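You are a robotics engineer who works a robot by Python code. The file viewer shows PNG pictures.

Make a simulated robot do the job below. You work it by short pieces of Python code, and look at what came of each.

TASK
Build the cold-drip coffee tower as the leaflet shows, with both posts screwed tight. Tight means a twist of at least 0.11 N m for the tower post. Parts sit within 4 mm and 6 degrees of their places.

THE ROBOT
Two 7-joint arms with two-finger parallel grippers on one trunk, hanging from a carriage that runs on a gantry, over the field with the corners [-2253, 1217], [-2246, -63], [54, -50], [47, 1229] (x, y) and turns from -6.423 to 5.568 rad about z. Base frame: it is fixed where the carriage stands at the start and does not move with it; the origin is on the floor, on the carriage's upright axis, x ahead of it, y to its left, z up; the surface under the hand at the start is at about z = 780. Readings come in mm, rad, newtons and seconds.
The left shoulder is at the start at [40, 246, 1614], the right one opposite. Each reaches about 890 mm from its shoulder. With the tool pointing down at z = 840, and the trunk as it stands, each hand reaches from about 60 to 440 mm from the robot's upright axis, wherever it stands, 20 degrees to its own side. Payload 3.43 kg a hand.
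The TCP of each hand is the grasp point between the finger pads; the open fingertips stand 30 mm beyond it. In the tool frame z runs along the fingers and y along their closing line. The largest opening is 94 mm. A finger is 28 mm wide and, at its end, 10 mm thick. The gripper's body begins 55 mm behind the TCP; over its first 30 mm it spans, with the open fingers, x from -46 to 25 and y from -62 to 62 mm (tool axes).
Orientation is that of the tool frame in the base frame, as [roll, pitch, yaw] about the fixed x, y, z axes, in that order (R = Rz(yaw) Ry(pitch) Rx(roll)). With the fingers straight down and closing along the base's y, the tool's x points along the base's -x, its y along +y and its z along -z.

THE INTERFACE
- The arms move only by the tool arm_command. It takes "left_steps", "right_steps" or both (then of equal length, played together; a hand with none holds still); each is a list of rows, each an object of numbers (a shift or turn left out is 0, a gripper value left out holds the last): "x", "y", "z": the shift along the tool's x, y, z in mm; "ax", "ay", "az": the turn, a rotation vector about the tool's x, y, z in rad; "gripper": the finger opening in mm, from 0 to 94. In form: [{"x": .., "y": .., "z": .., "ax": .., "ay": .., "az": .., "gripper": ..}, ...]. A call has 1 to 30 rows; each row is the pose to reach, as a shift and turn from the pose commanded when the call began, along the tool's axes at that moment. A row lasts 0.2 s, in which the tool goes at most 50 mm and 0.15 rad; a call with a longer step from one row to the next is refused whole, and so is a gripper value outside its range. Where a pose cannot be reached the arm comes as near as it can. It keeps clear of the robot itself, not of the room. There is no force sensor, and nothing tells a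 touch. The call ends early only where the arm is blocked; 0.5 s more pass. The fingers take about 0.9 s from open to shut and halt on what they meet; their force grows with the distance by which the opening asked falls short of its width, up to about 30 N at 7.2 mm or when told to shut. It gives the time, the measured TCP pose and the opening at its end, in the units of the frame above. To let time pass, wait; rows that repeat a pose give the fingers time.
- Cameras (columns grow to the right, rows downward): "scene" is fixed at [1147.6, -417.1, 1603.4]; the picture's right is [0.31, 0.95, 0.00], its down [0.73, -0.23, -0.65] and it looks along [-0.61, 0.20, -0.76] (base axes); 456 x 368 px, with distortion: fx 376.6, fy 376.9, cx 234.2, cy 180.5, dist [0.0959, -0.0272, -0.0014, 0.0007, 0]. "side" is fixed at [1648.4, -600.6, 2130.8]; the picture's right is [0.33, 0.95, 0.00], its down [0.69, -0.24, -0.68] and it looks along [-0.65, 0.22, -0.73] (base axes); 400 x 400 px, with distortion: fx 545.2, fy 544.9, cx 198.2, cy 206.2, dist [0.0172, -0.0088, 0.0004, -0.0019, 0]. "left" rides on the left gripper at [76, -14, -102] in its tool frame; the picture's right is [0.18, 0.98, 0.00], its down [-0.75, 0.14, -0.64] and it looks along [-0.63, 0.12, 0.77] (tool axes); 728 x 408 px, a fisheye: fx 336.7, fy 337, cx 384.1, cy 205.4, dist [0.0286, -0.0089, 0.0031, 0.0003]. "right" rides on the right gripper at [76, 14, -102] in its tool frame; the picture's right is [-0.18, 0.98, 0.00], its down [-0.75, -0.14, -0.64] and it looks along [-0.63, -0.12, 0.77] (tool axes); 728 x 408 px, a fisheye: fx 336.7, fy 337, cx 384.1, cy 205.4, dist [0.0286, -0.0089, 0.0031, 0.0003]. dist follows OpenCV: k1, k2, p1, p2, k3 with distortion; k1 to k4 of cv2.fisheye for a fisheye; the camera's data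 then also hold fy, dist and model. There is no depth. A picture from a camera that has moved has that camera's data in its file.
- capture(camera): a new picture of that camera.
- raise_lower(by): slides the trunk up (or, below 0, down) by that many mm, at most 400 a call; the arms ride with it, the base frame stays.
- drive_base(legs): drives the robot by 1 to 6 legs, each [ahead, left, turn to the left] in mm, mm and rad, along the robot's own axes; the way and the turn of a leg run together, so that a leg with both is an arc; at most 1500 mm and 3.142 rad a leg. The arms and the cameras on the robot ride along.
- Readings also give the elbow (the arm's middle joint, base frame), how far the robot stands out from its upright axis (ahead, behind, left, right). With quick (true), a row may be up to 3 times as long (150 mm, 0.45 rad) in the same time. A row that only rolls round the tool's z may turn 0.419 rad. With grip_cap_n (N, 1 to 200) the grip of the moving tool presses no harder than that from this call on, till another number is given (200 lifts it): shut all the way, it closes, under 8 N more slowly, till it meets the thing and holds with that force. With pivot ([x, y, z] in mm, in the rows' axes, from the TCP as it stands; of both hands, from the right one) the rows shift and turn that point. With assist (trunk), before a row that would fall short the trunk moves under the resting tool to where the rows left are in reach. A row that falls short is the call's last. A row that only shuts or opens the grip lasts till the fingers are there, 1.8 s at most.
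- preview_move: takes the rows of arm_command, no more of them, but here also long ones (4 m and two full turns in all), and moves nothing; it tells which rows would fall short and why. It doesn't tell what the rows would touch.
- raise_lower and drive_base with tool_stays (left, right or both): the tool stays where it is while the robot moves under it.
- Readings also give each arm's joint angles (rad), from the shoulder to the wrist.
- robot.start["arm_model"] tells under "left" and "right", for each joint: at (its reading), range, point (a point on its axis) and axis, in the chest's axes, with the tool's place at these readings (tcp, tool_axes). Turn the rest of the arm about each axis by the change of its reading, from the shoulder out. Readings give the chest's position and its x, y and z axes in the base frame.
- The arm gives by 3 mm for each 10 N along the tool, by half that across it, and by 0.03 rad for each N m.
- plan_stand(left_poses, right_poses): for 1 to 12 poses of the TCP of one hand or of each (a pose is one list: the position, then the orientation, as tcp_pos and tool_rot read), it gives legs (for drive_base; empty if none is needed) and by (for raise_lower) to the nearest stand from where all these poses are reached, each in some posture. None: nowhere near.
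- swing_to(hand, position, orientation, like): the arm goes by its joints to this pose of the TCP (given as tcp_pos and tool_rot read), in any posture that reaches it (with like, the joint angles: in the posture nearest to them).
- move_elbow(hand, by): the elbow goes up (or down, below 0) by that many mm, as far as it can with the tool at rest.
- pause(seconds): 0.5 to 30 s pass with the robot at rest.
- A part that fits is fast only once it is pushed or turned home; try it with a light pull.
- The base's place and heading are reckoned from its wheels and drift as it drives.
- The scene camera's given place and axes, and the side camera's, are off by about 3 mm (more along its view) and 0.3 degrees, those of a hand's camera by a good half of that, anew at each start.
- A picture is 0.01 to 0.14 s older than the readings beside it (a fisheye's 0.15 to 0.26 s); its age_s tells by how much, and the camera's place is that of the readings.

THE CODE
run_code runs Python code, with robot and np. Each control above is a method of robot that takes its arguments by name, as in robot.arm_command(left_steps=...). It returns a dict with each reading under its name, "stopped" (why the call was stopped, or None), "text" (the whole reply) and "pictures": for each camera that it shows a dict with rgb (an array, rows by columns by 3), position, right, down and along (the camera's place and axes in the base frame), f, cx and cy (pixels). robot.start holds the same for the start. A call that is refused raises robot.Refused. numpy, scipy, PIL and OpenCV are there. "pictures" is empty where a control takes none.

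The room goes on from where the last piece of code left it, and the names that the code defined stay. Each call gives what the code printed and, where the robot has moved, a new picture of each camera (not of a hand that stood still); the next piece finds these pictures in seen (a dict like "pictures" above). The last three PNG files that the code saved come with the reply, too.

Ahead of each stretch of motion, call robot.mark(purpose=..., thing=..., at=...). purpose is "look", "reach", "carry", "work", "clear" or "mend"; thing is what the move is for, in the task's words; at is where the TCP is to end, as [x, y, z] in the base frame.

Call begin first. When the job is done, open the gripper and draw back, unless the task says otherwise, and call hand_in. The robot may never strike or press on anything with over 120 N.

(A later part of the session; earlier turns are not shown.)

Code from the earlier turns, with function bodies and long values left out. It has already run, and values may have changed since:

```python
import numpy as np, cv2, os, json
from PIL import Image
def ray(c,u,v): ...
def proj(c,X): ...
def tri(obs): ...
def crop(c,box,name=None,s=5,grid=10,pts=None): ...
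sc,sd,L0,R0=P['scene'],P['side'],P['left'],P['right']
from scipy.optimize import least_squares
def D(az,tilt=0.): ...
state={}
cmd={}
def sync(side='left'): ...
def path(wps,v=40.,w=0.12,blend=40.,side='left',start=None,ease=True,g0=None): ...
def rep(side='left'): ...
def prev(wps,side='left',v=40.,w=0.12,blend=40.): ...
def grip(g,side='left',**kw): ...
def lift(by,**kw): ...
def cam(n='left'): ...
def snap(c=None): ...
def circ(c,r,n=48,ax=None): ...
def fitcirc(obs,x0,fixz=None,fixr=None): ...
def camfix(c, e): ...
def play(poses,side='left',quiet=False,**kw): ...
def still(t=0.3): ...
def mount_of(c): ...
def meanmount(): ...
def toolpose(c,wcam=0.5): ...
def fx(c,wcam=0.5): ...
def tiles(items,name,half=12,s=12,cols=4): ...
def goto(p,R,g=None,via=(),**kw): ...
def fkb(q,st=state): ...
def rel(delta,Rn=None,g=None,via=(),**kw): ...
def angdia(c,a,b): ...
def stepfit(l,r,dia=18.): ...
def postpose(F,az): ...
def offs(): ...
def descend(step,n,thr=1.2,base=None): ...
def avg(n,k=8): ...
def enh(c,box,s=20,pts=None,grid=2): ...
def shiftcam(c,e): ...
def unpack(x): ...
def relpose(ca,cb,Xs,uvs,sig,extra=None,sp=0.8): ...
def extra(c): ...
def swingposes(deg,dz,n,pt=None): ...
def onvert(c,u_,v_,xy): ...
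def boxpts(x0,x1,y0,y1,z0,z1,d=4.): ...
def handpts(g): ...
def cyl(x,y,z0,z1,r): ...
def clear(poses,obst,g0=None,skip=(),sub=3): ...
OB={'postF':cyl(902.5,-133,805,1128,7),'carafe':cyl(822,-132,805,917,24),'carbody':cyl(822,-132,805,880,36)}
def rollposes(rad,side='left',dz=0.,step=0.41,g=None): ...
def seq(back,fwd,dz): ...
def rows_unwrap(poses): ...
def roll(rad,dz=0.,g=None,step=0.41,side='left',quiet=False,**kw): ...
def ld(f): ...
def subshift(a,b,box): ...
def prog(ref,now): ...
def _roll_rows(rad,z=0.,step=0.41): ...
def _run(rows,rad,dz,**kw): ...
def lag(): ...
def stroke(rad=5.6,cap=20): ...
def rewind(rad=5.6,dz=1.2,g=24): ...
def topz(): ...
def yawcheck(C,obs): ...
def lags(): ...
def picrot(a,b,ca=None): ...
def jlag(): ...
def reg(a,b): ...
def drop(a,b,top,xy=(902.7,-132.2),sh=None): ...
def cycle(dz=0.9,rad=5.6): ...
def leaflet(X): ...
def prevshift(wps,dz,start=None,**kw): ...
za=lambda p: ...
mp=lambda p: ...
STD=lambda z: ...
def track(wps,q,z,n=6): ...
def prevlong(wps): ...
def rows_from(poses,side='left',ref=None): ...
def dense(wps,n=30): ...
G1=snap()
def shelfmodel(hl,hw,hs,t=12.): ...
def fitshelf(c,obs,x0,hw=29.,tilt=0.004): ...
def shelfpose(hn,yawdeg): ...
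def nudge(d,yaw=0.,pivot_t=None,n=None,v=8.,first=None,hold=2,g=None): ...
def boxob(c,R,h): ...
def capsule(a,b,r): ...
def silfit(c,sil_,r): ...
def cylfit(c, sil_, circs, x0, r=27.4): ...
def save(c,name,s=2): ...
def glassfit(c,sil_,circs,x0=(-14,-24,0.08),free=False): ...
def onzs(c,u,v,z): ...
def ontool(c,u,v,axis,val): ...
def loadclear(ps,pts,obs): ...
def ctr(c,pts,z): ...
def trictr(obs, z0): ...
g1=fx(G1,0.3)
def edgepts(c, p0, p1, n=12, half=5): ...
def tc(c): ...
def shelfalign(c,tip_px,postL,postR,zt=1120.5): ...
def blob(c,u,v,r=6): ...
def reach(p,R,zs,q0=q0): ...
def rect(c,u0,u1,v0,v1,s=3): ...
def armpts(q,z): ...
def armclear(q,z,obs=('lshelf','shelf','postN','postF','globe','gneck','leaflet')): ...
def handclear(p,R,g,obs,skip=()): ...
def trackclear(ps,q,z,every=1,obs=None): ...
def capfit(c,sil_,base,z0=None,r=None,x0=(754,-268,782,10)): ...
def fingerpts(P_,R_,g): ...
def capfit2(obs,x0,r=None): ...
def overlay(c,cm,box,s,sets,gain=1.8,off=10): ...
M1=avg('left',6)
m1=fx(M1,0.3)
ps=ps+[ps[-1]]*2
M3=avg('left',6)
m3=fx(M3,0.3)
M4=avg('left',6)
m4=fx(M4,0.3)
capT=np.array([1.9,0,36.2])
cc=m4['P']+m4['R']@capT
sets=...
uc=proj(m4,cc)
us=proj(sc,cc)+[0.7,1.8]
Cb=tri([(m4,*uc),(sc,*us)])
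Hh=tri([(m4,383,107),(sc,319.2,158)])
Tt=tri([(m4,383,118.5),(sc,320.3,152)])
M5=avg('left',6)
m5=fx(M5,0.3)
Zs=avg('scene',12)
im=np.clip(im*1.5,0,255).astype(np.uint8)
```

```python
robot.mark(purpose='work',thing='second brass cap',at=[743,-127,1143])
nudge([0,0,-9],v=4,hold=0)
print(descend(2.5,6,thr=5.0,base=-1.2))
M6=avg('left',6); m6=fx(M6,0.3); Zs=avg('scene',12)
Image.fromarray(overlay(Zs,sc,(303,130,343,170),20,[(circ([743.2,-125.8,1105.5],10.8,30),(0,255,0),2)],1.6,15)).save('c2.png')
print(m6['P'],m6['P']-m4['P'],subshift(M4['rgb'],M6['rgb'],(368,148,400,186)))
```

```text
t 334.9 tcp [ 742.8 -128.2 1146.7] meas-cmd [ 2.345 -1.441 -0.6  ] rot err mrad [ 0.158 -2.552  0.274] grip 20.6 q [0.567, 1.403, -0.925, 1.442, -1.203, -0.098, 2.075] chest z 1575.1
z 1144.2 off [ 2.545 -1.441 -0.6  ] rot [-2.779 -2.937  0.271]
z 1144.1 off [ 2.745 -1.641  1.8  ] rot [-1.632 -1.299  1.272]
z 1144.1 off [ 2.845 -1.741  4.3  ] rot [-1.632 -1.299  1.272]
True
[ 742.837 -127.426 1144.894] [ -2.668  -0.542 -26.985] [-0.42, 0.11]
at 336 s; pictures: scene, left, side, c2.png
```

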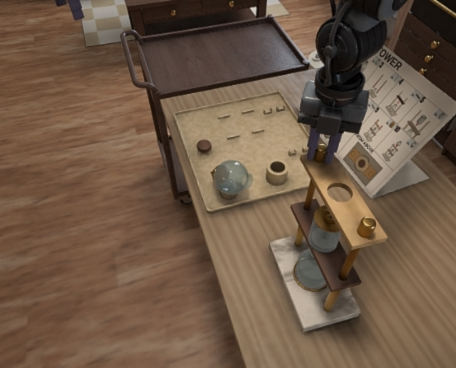

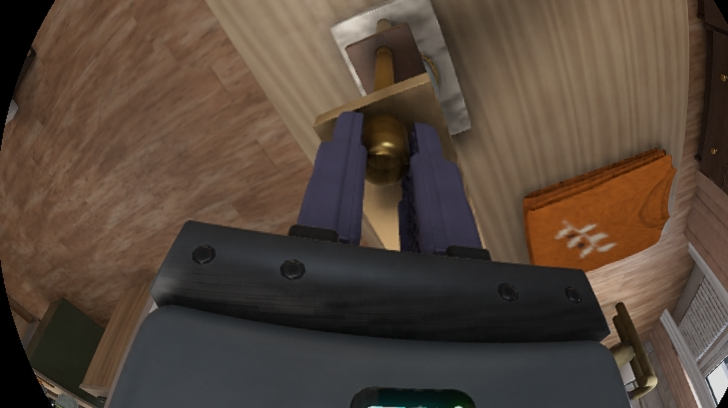

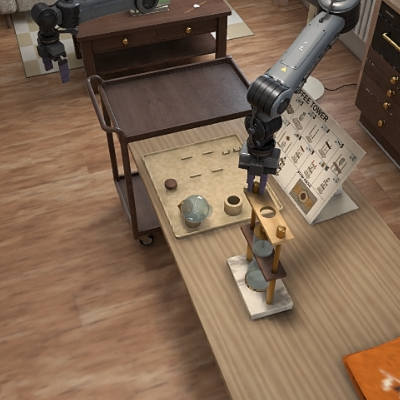

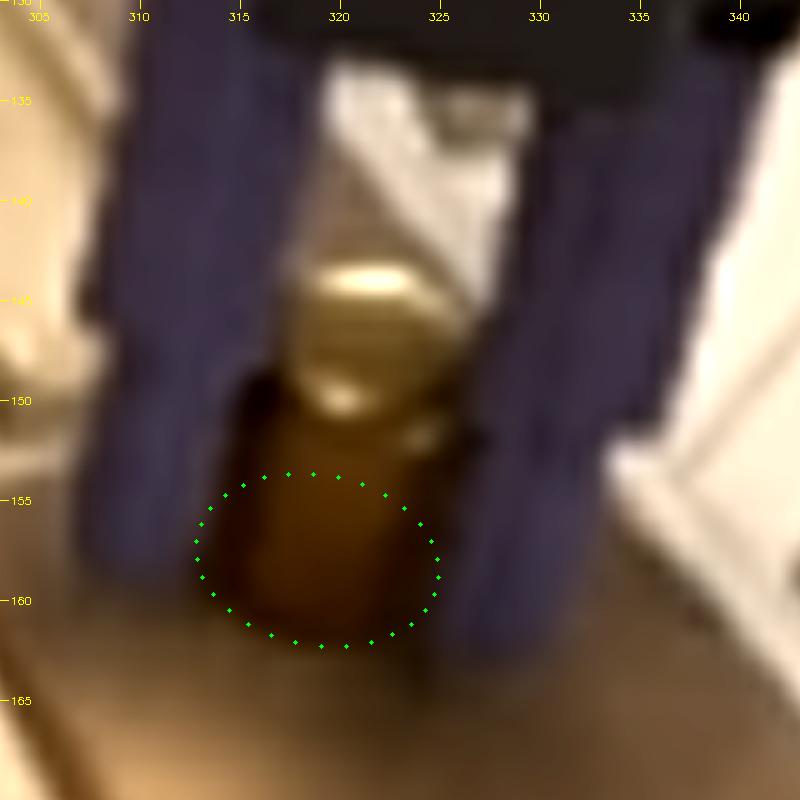

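```python
crop(G1,(495,25,710,180),'c1.png',s=6,grid=10)
crop(M3,(100,0,270,165),'c2.png',s=6,grid=10)
crop(Zs,(200,150,265,210),'c3.png',s=16,grid=5)
```

```text
at 336 s; pictures: c1.png, c2.png, c3.png
```

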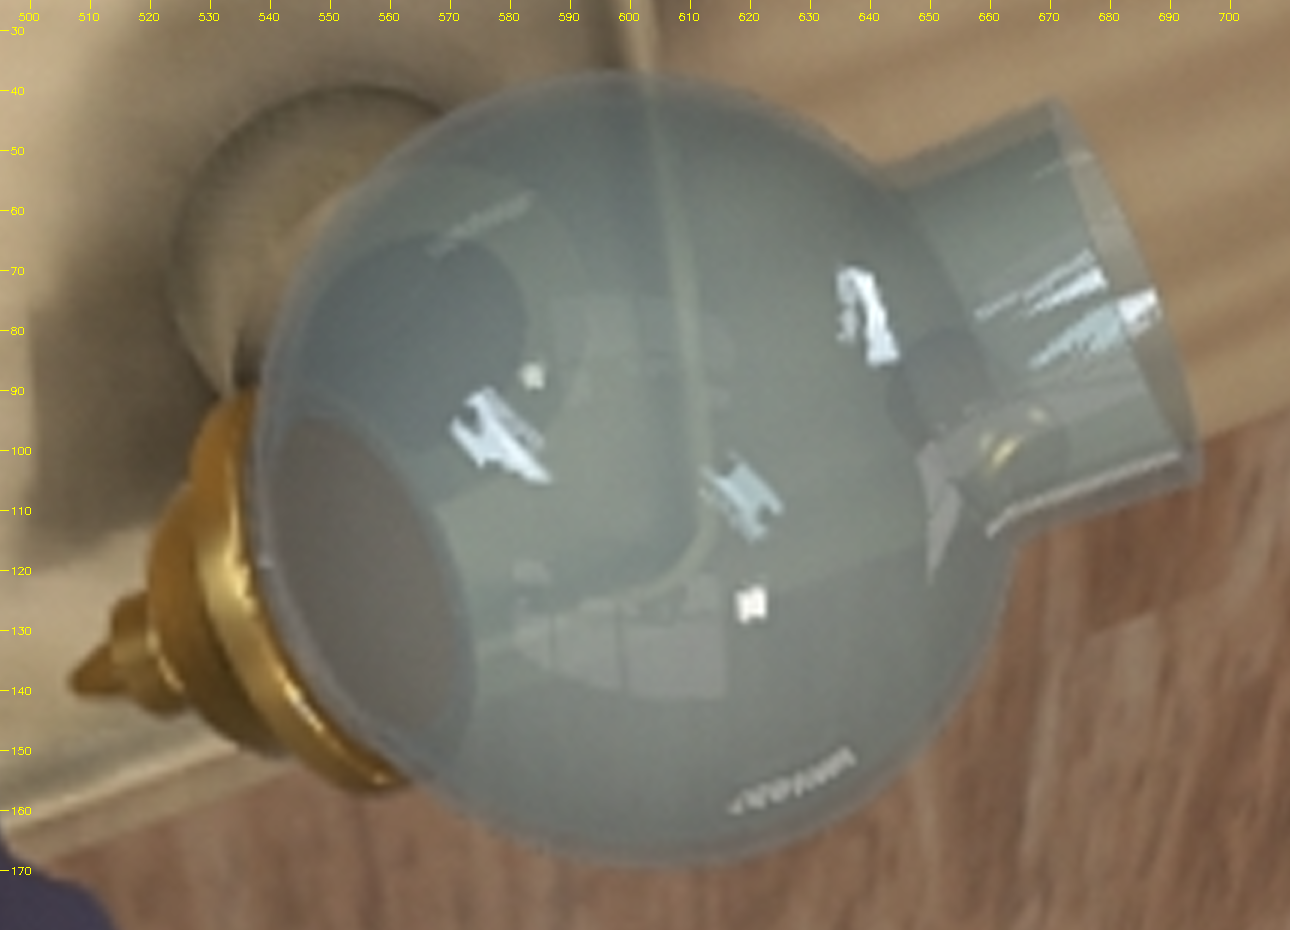

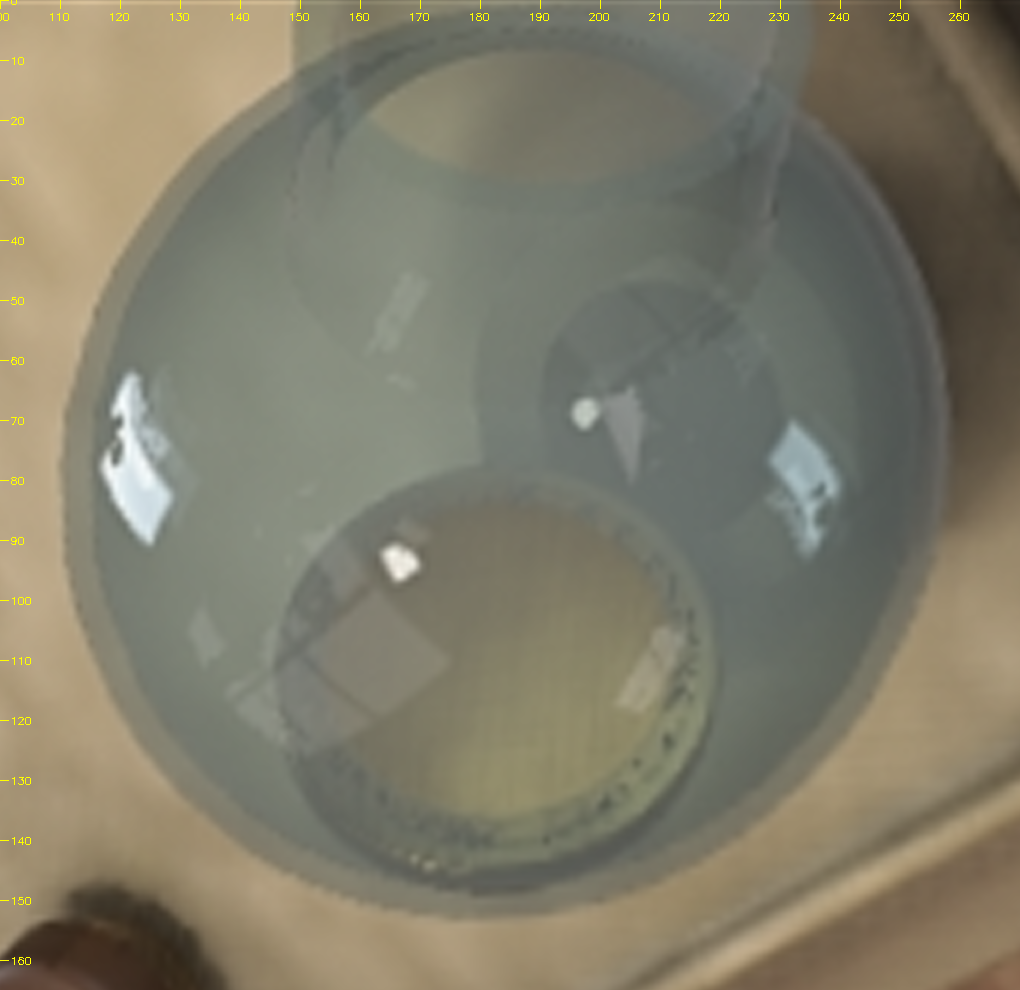

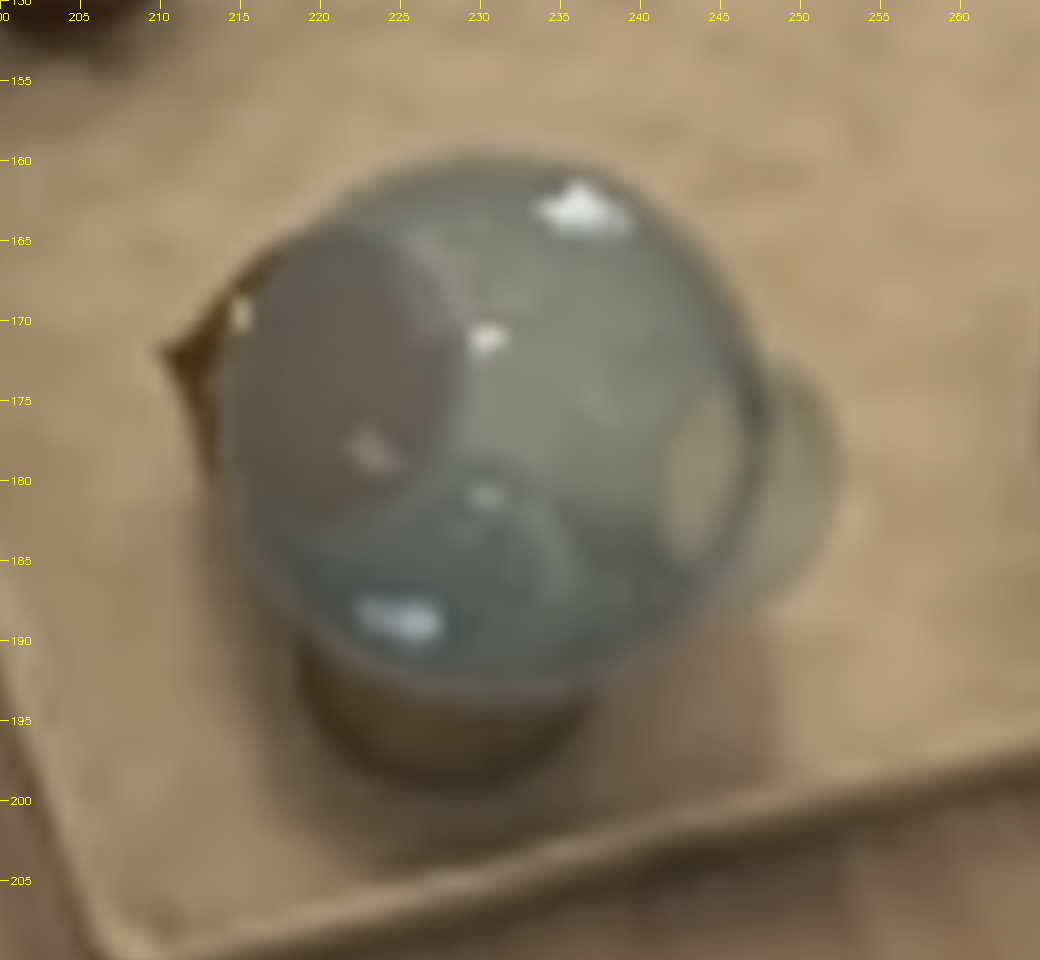

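```python
sphG=[(598,36),(570,43.5),(550,60),(537,95),(570,160),(605,169.7),(640,161),(658,140),(630,45),(540,125)]
sphM3=[(110,80),(116,50),(135,22),(258,72),(250,38),(248,110),(222,140),(182,153),(140,142),(118,115)]
sphS=[(231,159.3),(213.7,177),(231,193.7),(248.2,176),(243,164),(219,188.5),(243,188.5),(220,163.5)]
crop(M1,(0,0,215,270),'c1.png',s=4,grid=10)
sphM1=[(193.5,140),(185,100),(160,60),(95,37.5),(180,195),(140,245),(90,261),(40,245),(10,205)]
neckG=[(645,51.5),(668,42),(668,114.5),(693,105.5)]
neckM3=[(149,3),(149,15),(235.5,3),(233.5,15)]
endG=[(671,41),(695,104),(680,72),(688,91),(689,74),(678,52)]
endM3=[(192,35.5),(165,28),(220,27.5)]
endS=[(252.7,179),(249,172.5),(248,187.5)]
def gmodel(x): 
    ax=np.array([np.cos(x[4])*np.cos(x[5]),np.sin(x[4])*np.cos(x[5]),np.sin(x[5])]); return x[:3],x[3],ax
def f(x):
    c0,r,ax=gmodel(x); out=[]
    for c,pts_,wt in [(g1,sphG,1),(m3,sphM3,1),(sc,sphS,0.5),(m1,sphM1,0.5)]:
        for uv in pts_:
            o,d=ray(c,*uv); out.append(wt*(np.linalg.norm(np.cross(c0-o,d))-r))
    for c,pts_ in [(g1,neckG),(m3,neckM3)]:
        for uv in pts_:
            o,d=ray(c,*uv); n=np.cross(d,ax); n/=np.linalg.norm(n); out.append(abs((c0-o)@n)-x[6])
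    for c,pts_,wt in [(g1,endG,1),(m3,endM3,1),(sc,endS,0.5)]:
        C=circ(c0+x[7]*ax,x[6],180,ax)
        for uv in pts_:
            o,d=ray(c,*uv); out.append(wt*np.linalg.norm(np.cross(C-o,d),axis=1).min())
    for c,uv,wt in [(g1,(507,139),1),(sc,(210,171.7),0.5)]:
        o,d=ray(c,*uv); out+=list(wt*np.cross(c0-x[8]*ax-o,d))
    return out
s=least_squares(f,[531,-227,857.5,42,0.53,0.5,18,63,90],diff_step=None,x_scale=[1,1,1,1,.02,.02,1,1,1]); GX=s.x; print(GX,np.degrees(GX[4:6]),np.round(s.fun,1))
Gc,Gr,Ga=gmodel(GX)
prof=[(GX[7],GX[6]),(38,GX[6]),(-36,27),(-44,27),(-44,19.5),(-57,19.5),(-57,8),(-72,8),(-GX[8],2)]
crop(G1,(495,25,710,180),'c2.png',s=6,grid=10,pts=np.concatenate([proj(g1,circ(Gc+t*Ga,r,36,Ga)) for t,r in prof]))
```

```text
[ 532.115 -226.776  860.347   44.769    0.51     0.504   19.489   61.907   91.313] [29.226 28.899] [-0.4 -0.6 -0.1  0.1  0.1 -0.2  1.2  0.5 -0.7  1.2  0.4  0.8  1.1 -0.7 -0.  -1.3 -0.9 -0.7  0.4  0.1 -0.9  0.7  1.  -0.5 -0.8  0.8  0.1 -0.6  0.6  0.6  0.9
  0.1 -0.2  0.1 -0.1 -0.7 -1.9  0.  -0.2  1.   0.3  0.2  0.3 -0.3  0.3  0.2  0.   0.1  0.2  0.1  1.   0.2  0.7  0.3  0.3  1.2  1.1  0.1 -0.2  0.2 -0.7 -0.2
  0.6]
at 336 s; pictures: c1.png, c2.png
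```

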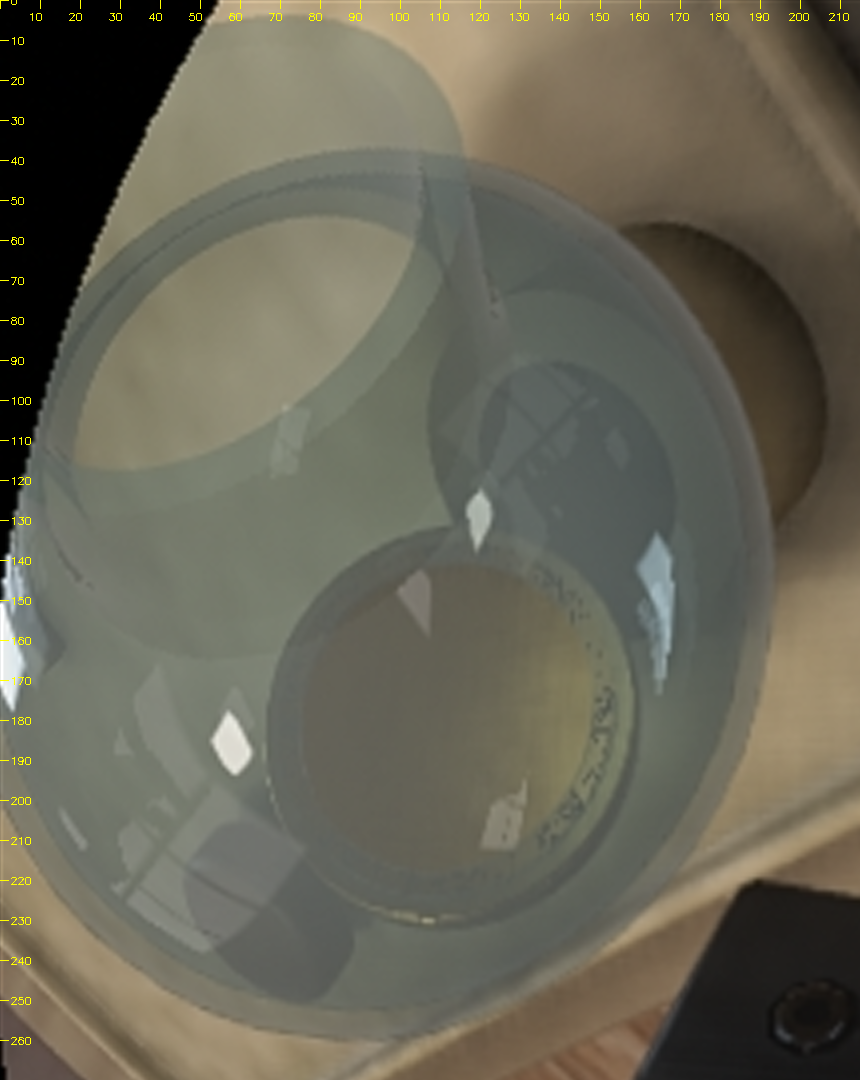

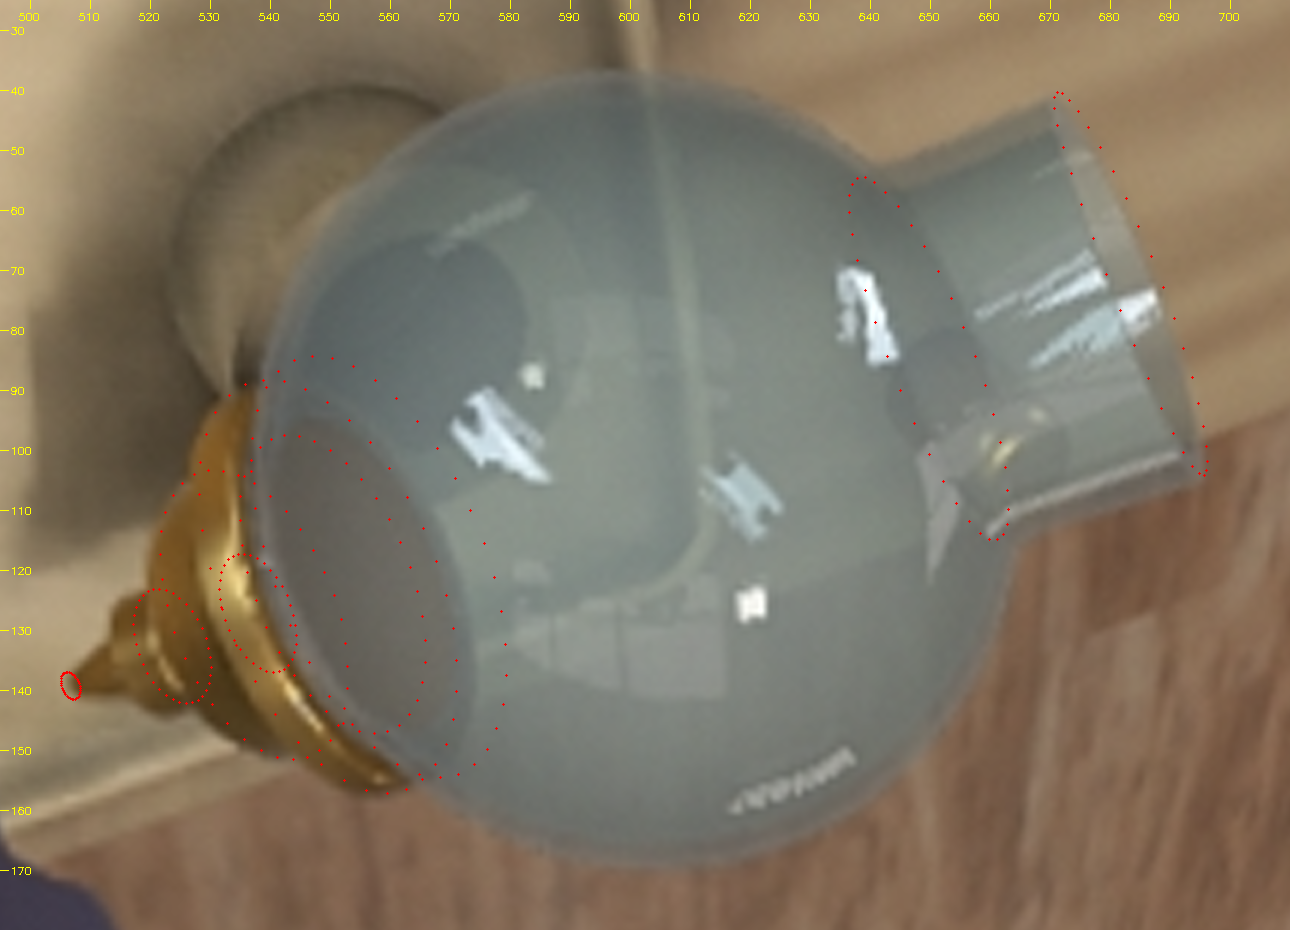

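```python
OB['capN']=cyl(743,-126.3,1105,1133,11)
OB['globe']=capsule(Gc,Gc+0.01*Ga,45); OB['gneck']=capsule(Gc+35*Ga,Gc+44*Ga,19.5)
gaz=np.degrees(GX[4]); eh=np.array([np.cos(GX[4]),np.sin(GX[4]),0])
Pg=Gc+53.5*eh+[0,0,47]; Rgl=D(gaz,0); print(Pg)
p,R=cmd['left']; pr=p+[0.5,-0.3,5]
w=[(pr+[0,0,40],R,34),([660,-180,1160],D(100),50),([Pg[0]+3,Pg[1],1010],D(35),58),([Pg[0]-2,Pg[1]+1,952],Rgl,58)]
ps=path(w,v=45,w=0.135,blend=20,start=(pr,R)); ps=ps+[ps[-1]]*2
clear(ps[2:]+[(Pg,Rgl,58)],{k:v for k,v in OB.items() if k not in ('capN','postN')},g0=34); q=trackclear(ps+[(Pg,Rgl,58)],np.array(state['left_joint angles']),state['chest position'][2])
print(len(ps),robot.preview_move(left_steps=rows_from([(pr,R,None)]+ps+[(Pg,Rgl,58)]))['text'])
gT=Rgl.T@(Gc-Pg); aT=Rgl.T@Ga; print('globe in tool',gT,aT)
def gpose(c,az,tilt): R_=D(az,tilt); return (np.array(c,float)-R_@gT,R_)
print(D(0,61.1)@aT)
w2=[gpose(Gc,gaz,0),gpose(Gc+[0,0,40],gaz,10),gpose(Gc+[10,0,130],gaz,61.1),gpose([660,-200,1200],10,61.1),gpose([823,-130,1225],0,61.1),gpose([823,-130,1151],0,61.1)]
q2=track(w2,q,1576); print(armclear(q2,1576),handclear(*w2[-1],39,['lshelf','capN','capF']))
prevlong([(x[0],x[1]) for x in w]+w2)
```

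```text
[ 578.804 -200.654  907.347]
{('fing', 'gneck'): (9.6, 18), ('fing', 'lshelf'): (15.9, 0), ('fing', 'globe'): (42.8, 18), ('cam', 'lshelf'): (52.7, 13), ('body', 'gneck'): (63.7, 18), ('cam', 'shelf'): (64.6, 18)}
end q [ 0.55  0.88 -1.34  1.18 -0.77 -0.3   0.17] err 0.0 {'fore': (101, 'lshelf', 20), 'wrist': (85, 'lshelf', 20), 'w2': (90, 'gneck', 20)}
20 every row is in reach
globe in tool [-53.5  -0.   47. ] [ 0.875  0.    -0.483]
[ 0. -0.  1.]
[ 579. -201.  907.] [0.5, 0.87, -1.24, 1.17, -0.79, -0.33, 0.12] 0.0 0.0 [ 559.819    8.539 1369.946]
[ 571. -205.  956.] [0.54, 0.92, -1.22, 1.38, -0.97, -0.61, 0.31] 0.0 0.0 [ 569.976   10.082 1383.905]
[ 529. -234. 1060.] [1.25, 0.05, -2.55, 1.25, -1.45, -0.12, 1.54] 51.9 0.171 [ 418.005 -264.508 1445.129]
[ 645. -203. 1270.] [1.92, 0.47, -2.55, 2.1, -1.45, -0.47, 1.45] 110.5 0.345 [ 538.633 -194.233 1658.966]
[ 808. -130. 1295.] [1.15, 1.62, -1.55, 1.96, -0.94, -1.19, -0.28] 0.0 0.0 [ 604.83   149.46  1570.449]
[ 808. -130. 1221.] [0.66, 1.54, -1.31, 1.86, -0.49, -1.22, -0.52] 0.0 0.0 [ 609.929  133.014 1549.378]
{'fore': (233, 'postN'), 'wrist': (156, 'postN'), 'w2': (114, 'postN')} [(73.9, 'body', 'capN'), (86.8, 'fing', 'lshelf'), (89.7, 'fing', 'capN')]
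left hand would fall short: row 7, 8, 9, 10 (row 7: joint 3, 5 at its end (1 is at the shoulder); short by 14.0 mm and 0.122 rad; another posture of the arm reaches the last pose; with assist the robot looks for a place from which the rows are in reach)
at 336 s; pictures: scene, side
```

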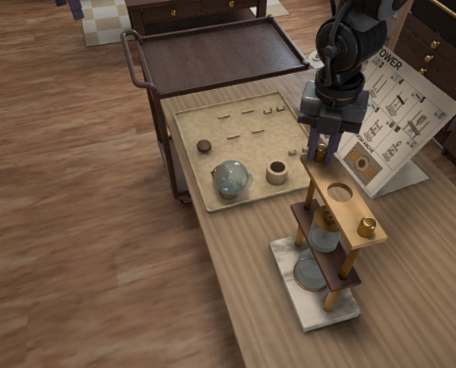

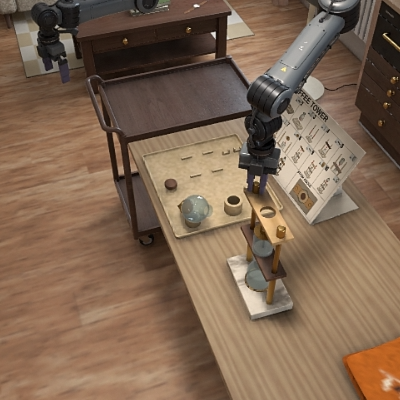

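```python
w2=[gpose(Gc,gaz,0),gpose(Gc+[0,0,35],gaz,3),gpose(Gc+[15,-5,120],5,30),gpose([630,-245,1100],-22,61.1),gpose([760,-225,1215],-22,61.1),gpose([823,-130,1225],-12,61.1),gpose([823,-130,1151],-12,61.1)]
q2=track(w2,q,1576); print(armclear(q2,1576),handclear(*w2[-1],39,['lshelf','capN','capF']))
prevlong([(x[0],x[1]) for x in w]+w2)
def globepts(gT,aT):
    out=[]
    for t,r in [(62,19.5),(45,19.5),(30,33),(15,42),(0,45),(-15,42),(-30,33),(-45,27),(-57,19.5),(-76,8),(-91,2)]: out.append(circ(gT+t*aT,r,24,aT))
    return np.concatenate(out)
OB['gring']=cyl(532,-226.8,783,823,26)
ps2=path([(a,b,None) for a,b in w2[1:-1]],start=w2[0],v=12,w=0.04,blend=20)
loadclear(ps2[3:],globepts(gT,aT),['gring','lshelf','capN','capF','postN','shelf','glass','ring','table'])
```

```text
[ 579. -201.  907.] [0.5, 0.87, -1.24, 1.17, -0.79, -0.33, 0.12] 0.0 0.0 [ 559.819    8.539 1369.946]
[ 577. -202.  945.] [0.5, 0.94, -1.19, 1.33, -0.89, -0.45, 0.21] 0.0 0.0 [ 571.501   21.586 1385.776]
[ 570. -230. 1048.] [0.83, 0.92, -1.52, 1.68, -1.28, -0.97, 0.44] 0.0 0.0 [ 588.426  -30.426 1422.378]
[ 616. -239. 1170.] [1.23, 1.09, -2.05, 2.02, -1.03, -1.52, 0.13] 0.0 0.0 [ 619.738  -12.455 1502.137]
[ 746. -219. 1285.] [0.99, 1.62, -1.57, 2.1, -0.14, -1.13, -1.06] 0.0 0.0 [ 604.481  150.164 1567.568]
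[ 808. -127. 1295.] [0.67, 1.79, -1.31, 2.04, -0.23, -1.03, -0.83] 0.0 0.0 [ 587.839  180.491 1615.855]
[ 808. -127. 1221.] [0.36, 1.65, -1.21, 1.9, 0.11, -1.04, -0.99] 0.0 0.0 [ 603.94   151.756 1576.896]
{'fore': (233, 'postN'), 'wrist': (157, 'postN'), 'w2': (115, 'postN')} [(73.9, 'body', 'capN'), (86.8, 'fing', 'lshelf'), (88.3, 'fing', 'capN')]
left hand would fall short: row 9, 10, 11 (row 9: joint 3 at its end (1 is at the shoulder); short by 121.0 mm and 0.0 rad; another posture of the arm reaches the last pose; with assist the robot looks for a place from which the rows are in reach)
{'gring': (23.1, 0), 'lshelf': (23.7, 55), 'capN': (49.6, 54), 'capF': (62.1, 59), 'postN': (59.5, 55), 'shelf': (131.1, 38), 'glass': (83.9, 55), 'ring': (81.7, 0), 'table': (58.6, 0)}
at 336 s; pictures: scene, side
```

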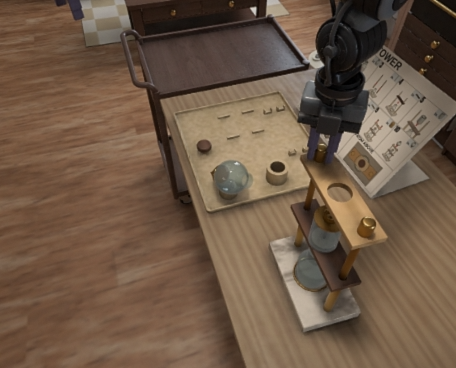

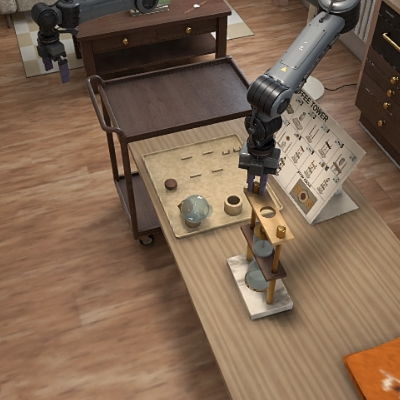

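```python
def pv(wps):
    return robot.preview_move(left_steps=rows_from([(np.array(a,float),b,None) for a,b in wps]))['text'][:170]
w0=[(x[0],x[1]) for x in w]
for a1,t1,a2,t2,a3,a4 in [(-10,25,-45,55,-35,-20),(-20,20,-55,50,-45,-30),(-10,15,-35,35,-30,-15),(0,10,-25,25,-25,-15),(-30,25,-65,61,-55,-40)]:
    w2=[gpose(Gc,gaz,0),gpose(Gc+[0,0,35],gaz,3),gpose(Gc+[15,-5,120],a1,t1),gpose([630,-245,1100],a2,t2),gpose([760,-225,1215],a3,61.1),gpose([823,-130,1225],a4,61.1),gpose([823,-130,1151],a4,61.1)]
    print((a1,t1,a2,t2,a3,a4),pv(w0+w2))
```

```text
(-10, 25, -45, 55, -35, -20) every row is in reach
(-20, 20, -55, 50, -45, -30) every row is in reach
(-10, 15, -35, 35, -30, -15) every row is in reach
(0, 10, -25, 25, -25, -15) every row is in reach
(-30, 25, -65, 61, -55, -40) every row is in reach
at 336 s; pictures: scene, side
```

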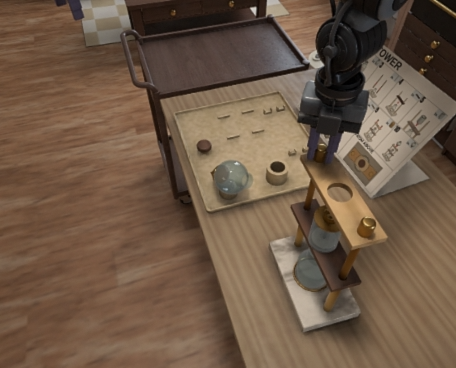

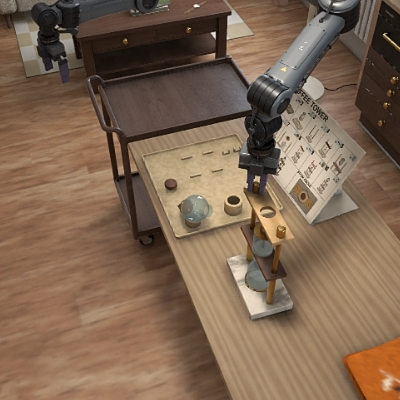

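```python
robot.mark(purpose='clear',thing='second brass cap',at=[743,-127,1185])
play([(pr,R,None),(pr,R,34),(pr,R,34)])
assert state['left_gripper_width']>30
robot.mark(purpose='reach',thing='globe',at=Pg.round().tolist())
ps=path(w,v=45,w=0.135,blend=20); ps=ps+[ps[-1]]*2
t=robot.preview_move(left_steps=rows_from(ps))['text']; assert 'every row' in t,t
play(ps)
N1=avg('left',6); n1=fx(N1,0.3); Zs=avg('scene',12)
prof=[(GX[7],GX[6]),(GX[7],16.3),(40,GX[6]),(-38,26)]
def sphsil(c,C,r):
    d=C-c['position']; L_=np.linalg.norm(d); d/=L_; return circ(C-d*r*r/L_,r*np.sqrt(1-(r/L_)**2),60,d)
crop(N1,(280,20,500,260),'c1.png',s=5,grid=10,pts=np.concatenate([proj(n1,circ(Gc+t*Ga,r,36,Ga)) for t,r in prof]+[proj(n1,sphsil(n1,Gc,Gr))]))
crop(Zs,(290,130,400,270),'c2.png',s=8,grid=10)
print(n1['P'])
```

```text
t 337.4 tcp [ 744.4 -130.  1143.2] meas-cmd [ 3.445 -2.941 -1.6  ] rot err mrad [-1.632 -1.299  1.272] grip 33.7 q [0.569, 1.395, -0.925, 1.431, -1.203, -0.101, 2.073] chest z 1575.1
t 341.5 tcp [ 578.8 -203.6  950.9] meas-cmd [ 1.996 -3.946 -1.1  ] rot err mrad [ 0.949 -2.907  0.9  ] grip 57.9 q [0.548, 0.974, -1.262, 1.337, -0.86, -0.36, 0.225] chest z 1576.7
[ 578.934 -201.764  950.506]
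at 342 s; pictures: scene, left, side, c1.png, c2.png
```

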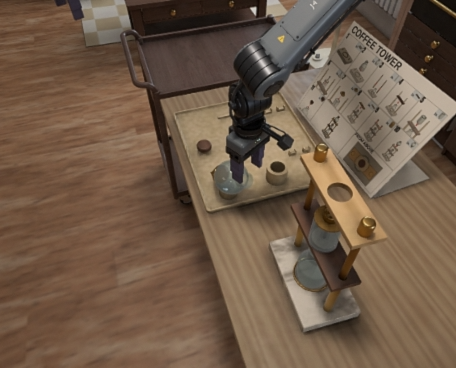

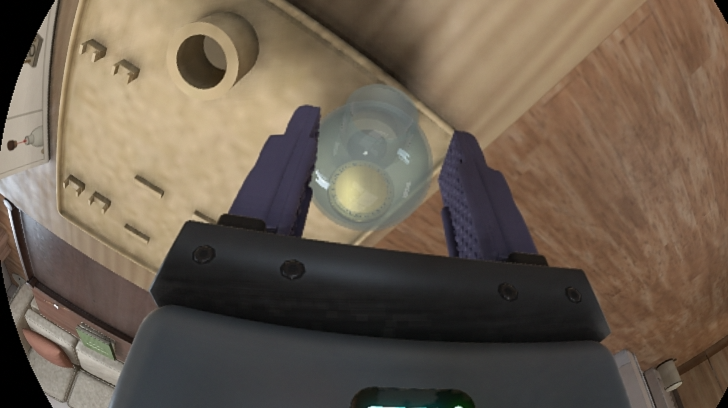

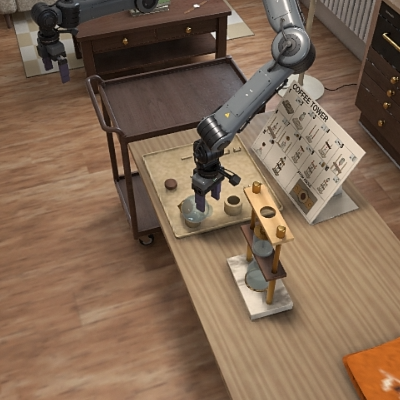

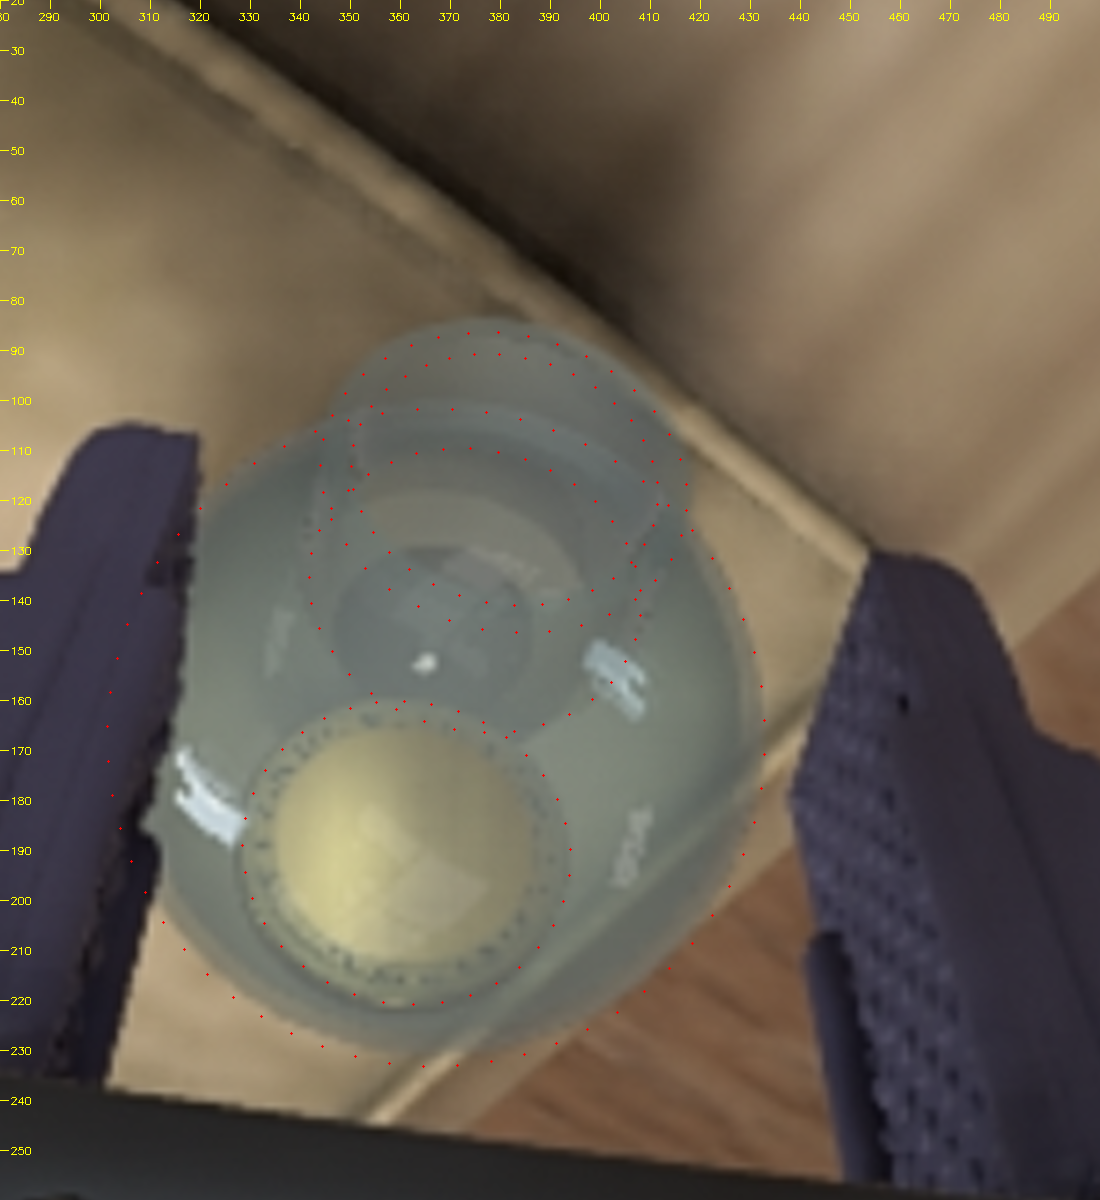

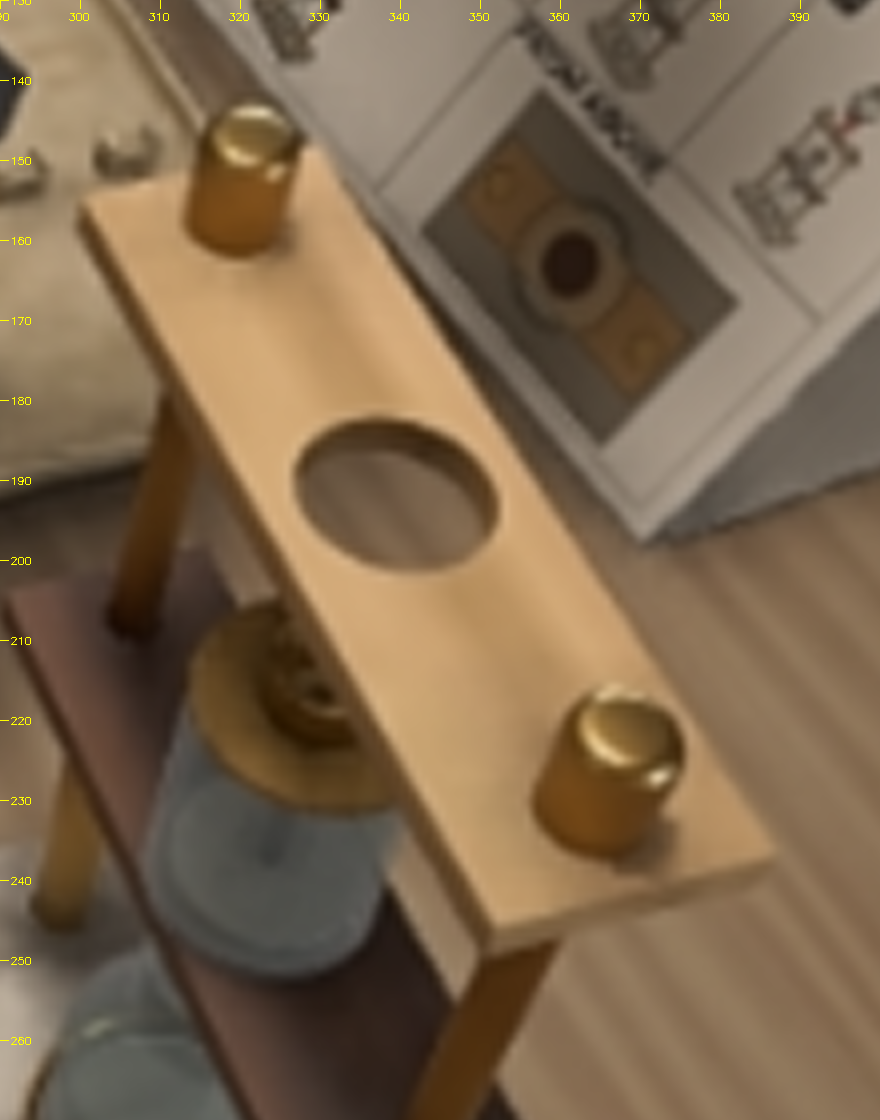

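```python
nudge([0.9,1.6,-43.5],first=-14,v=13,g=52)
N2=avg('left',6); n2=fx(N2,0.3); Zs=avg('scene',12)
Gc1=Gc+1.2*eh-[0,0,0.5]
crop(N2,(280,70,500,260),'c1.png',s=5,grid=10,pts=np.concatenate([proj(n2,circ(Gc1+t*Ga,r,36,Ga)) for t,r in prof]+[proj(n2,sphsil(n2,Gc1,Gr))]))
Image.fromarray(overlay(Zs,sc,(205,145,275,205),14,[(fingerpts(n2['P'],n2['R'],52),(255,0,0),3),(circ(Gc1+62*Ga,19.5,30,Ga),(0,255,0),2)],1.5,10)).save('c2.png')
print(n2['P'],n2['R'].T@(Gc1-n2['P']))
```

```text
t 343.0 tcp [ 580.9 -202.9  906.9] meas-cmd [ 3.196 -4.846 -1.6  ] rot err mrad [-0.8   -3.884 -1.103] grip 51.5 q [0.527, 0.869, -1.286, 1.152, -0.778, -0.318, 0.138] chest z 1576.7
[ 580.291 -202.571  907.386] [-52.806  -2.552  47.37 ]
at 343 s; pictures: scene, left, side, c1.png, c2.png
```

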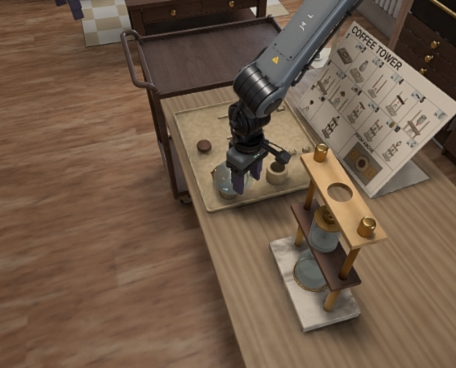

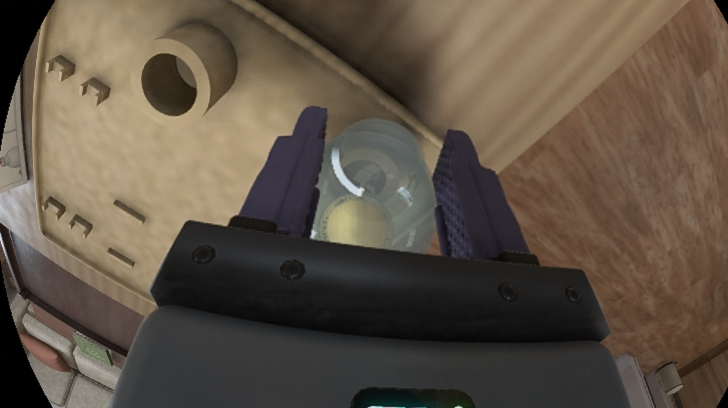

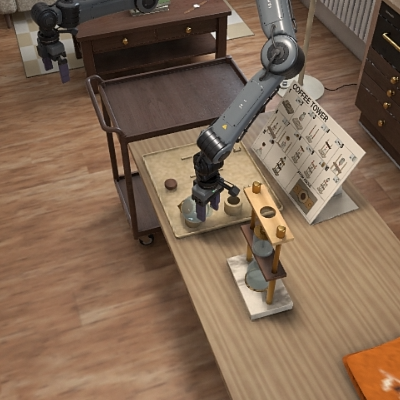

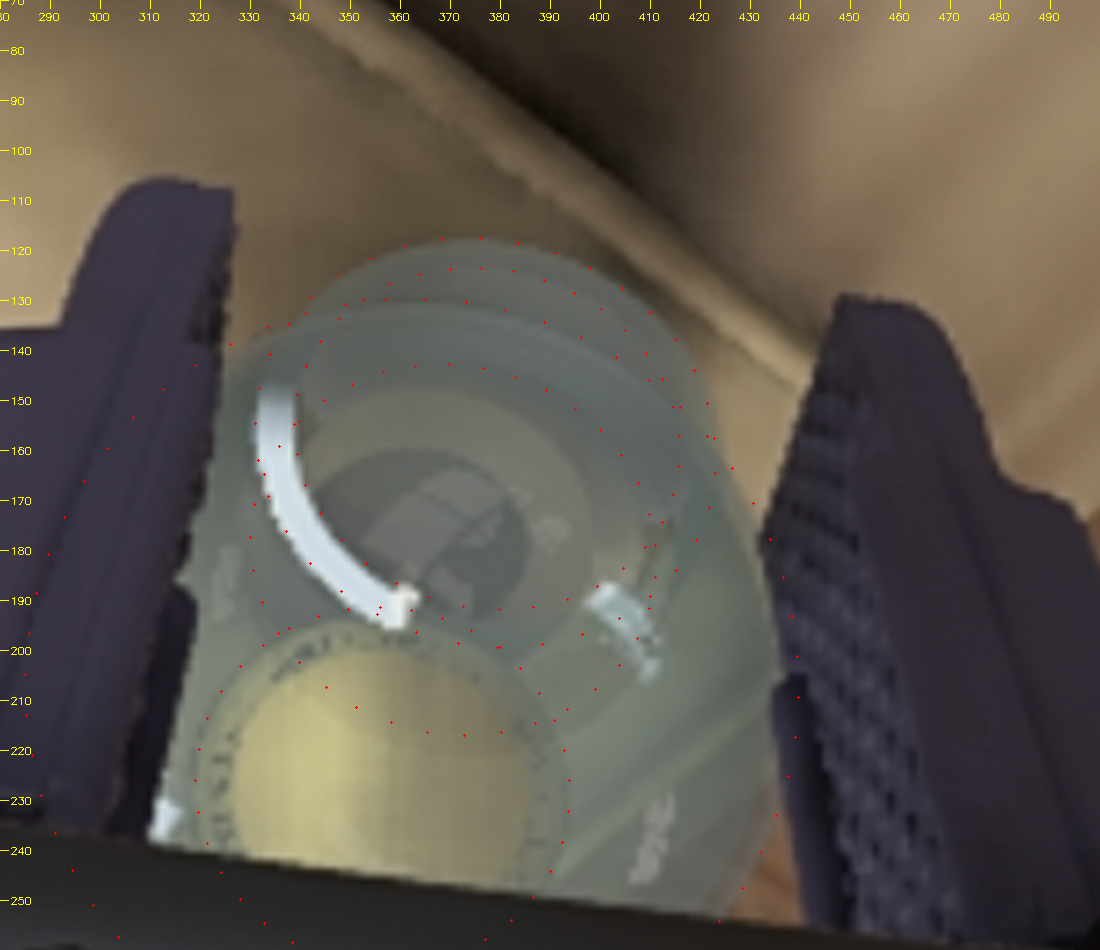

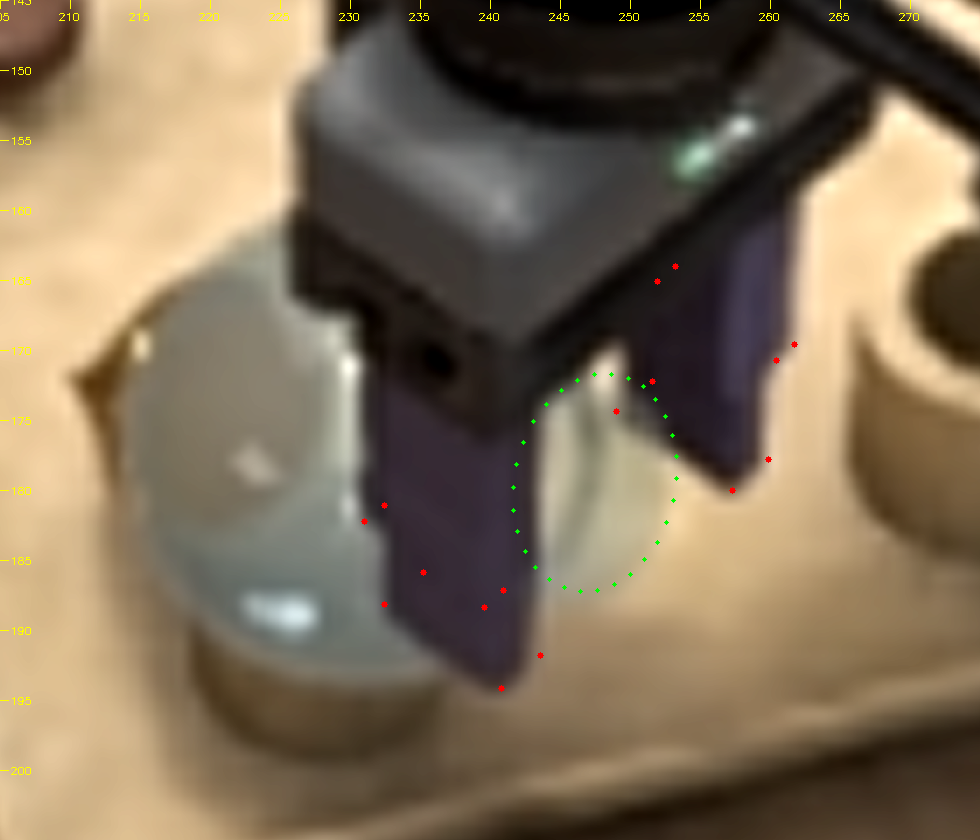

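```python
p,R=cmd['left']
play([(p+[-1.1,2.0,0],R,46)],quiet=True)
grip(0)
N3=avg('left',6); n3=fx(N3,0.3)
crop(N3,(280,70,500,260),'c1.png',s=5,grid=10,pts=np.concatenate([proj(n3,circ(Gc1+t*Ga,r,36,Ga)) for t,r in prof]+[proj(n3,sphsil(n3,Gc1,Gr))]))
print(n3['P'],n3['R'].T@(Gc1-n3['P']))
```

```text
t 345.3 tcp [ 580.1 -199.8  906.8] meas-cmd [ 3.496 -3.746 -1.7  ] rot err mrad [-5.155 -6.33   1.89 ] grip 39.3 q [0.52, 0.88, -1.285, 1.166, -0.768, -0.323, 0.14] chest z 1576.7
[ 579.488 -199.313  908.523] [-53.778   0.416  48.431]
at 345 s; pictures: scene, left, side, c1.png
```

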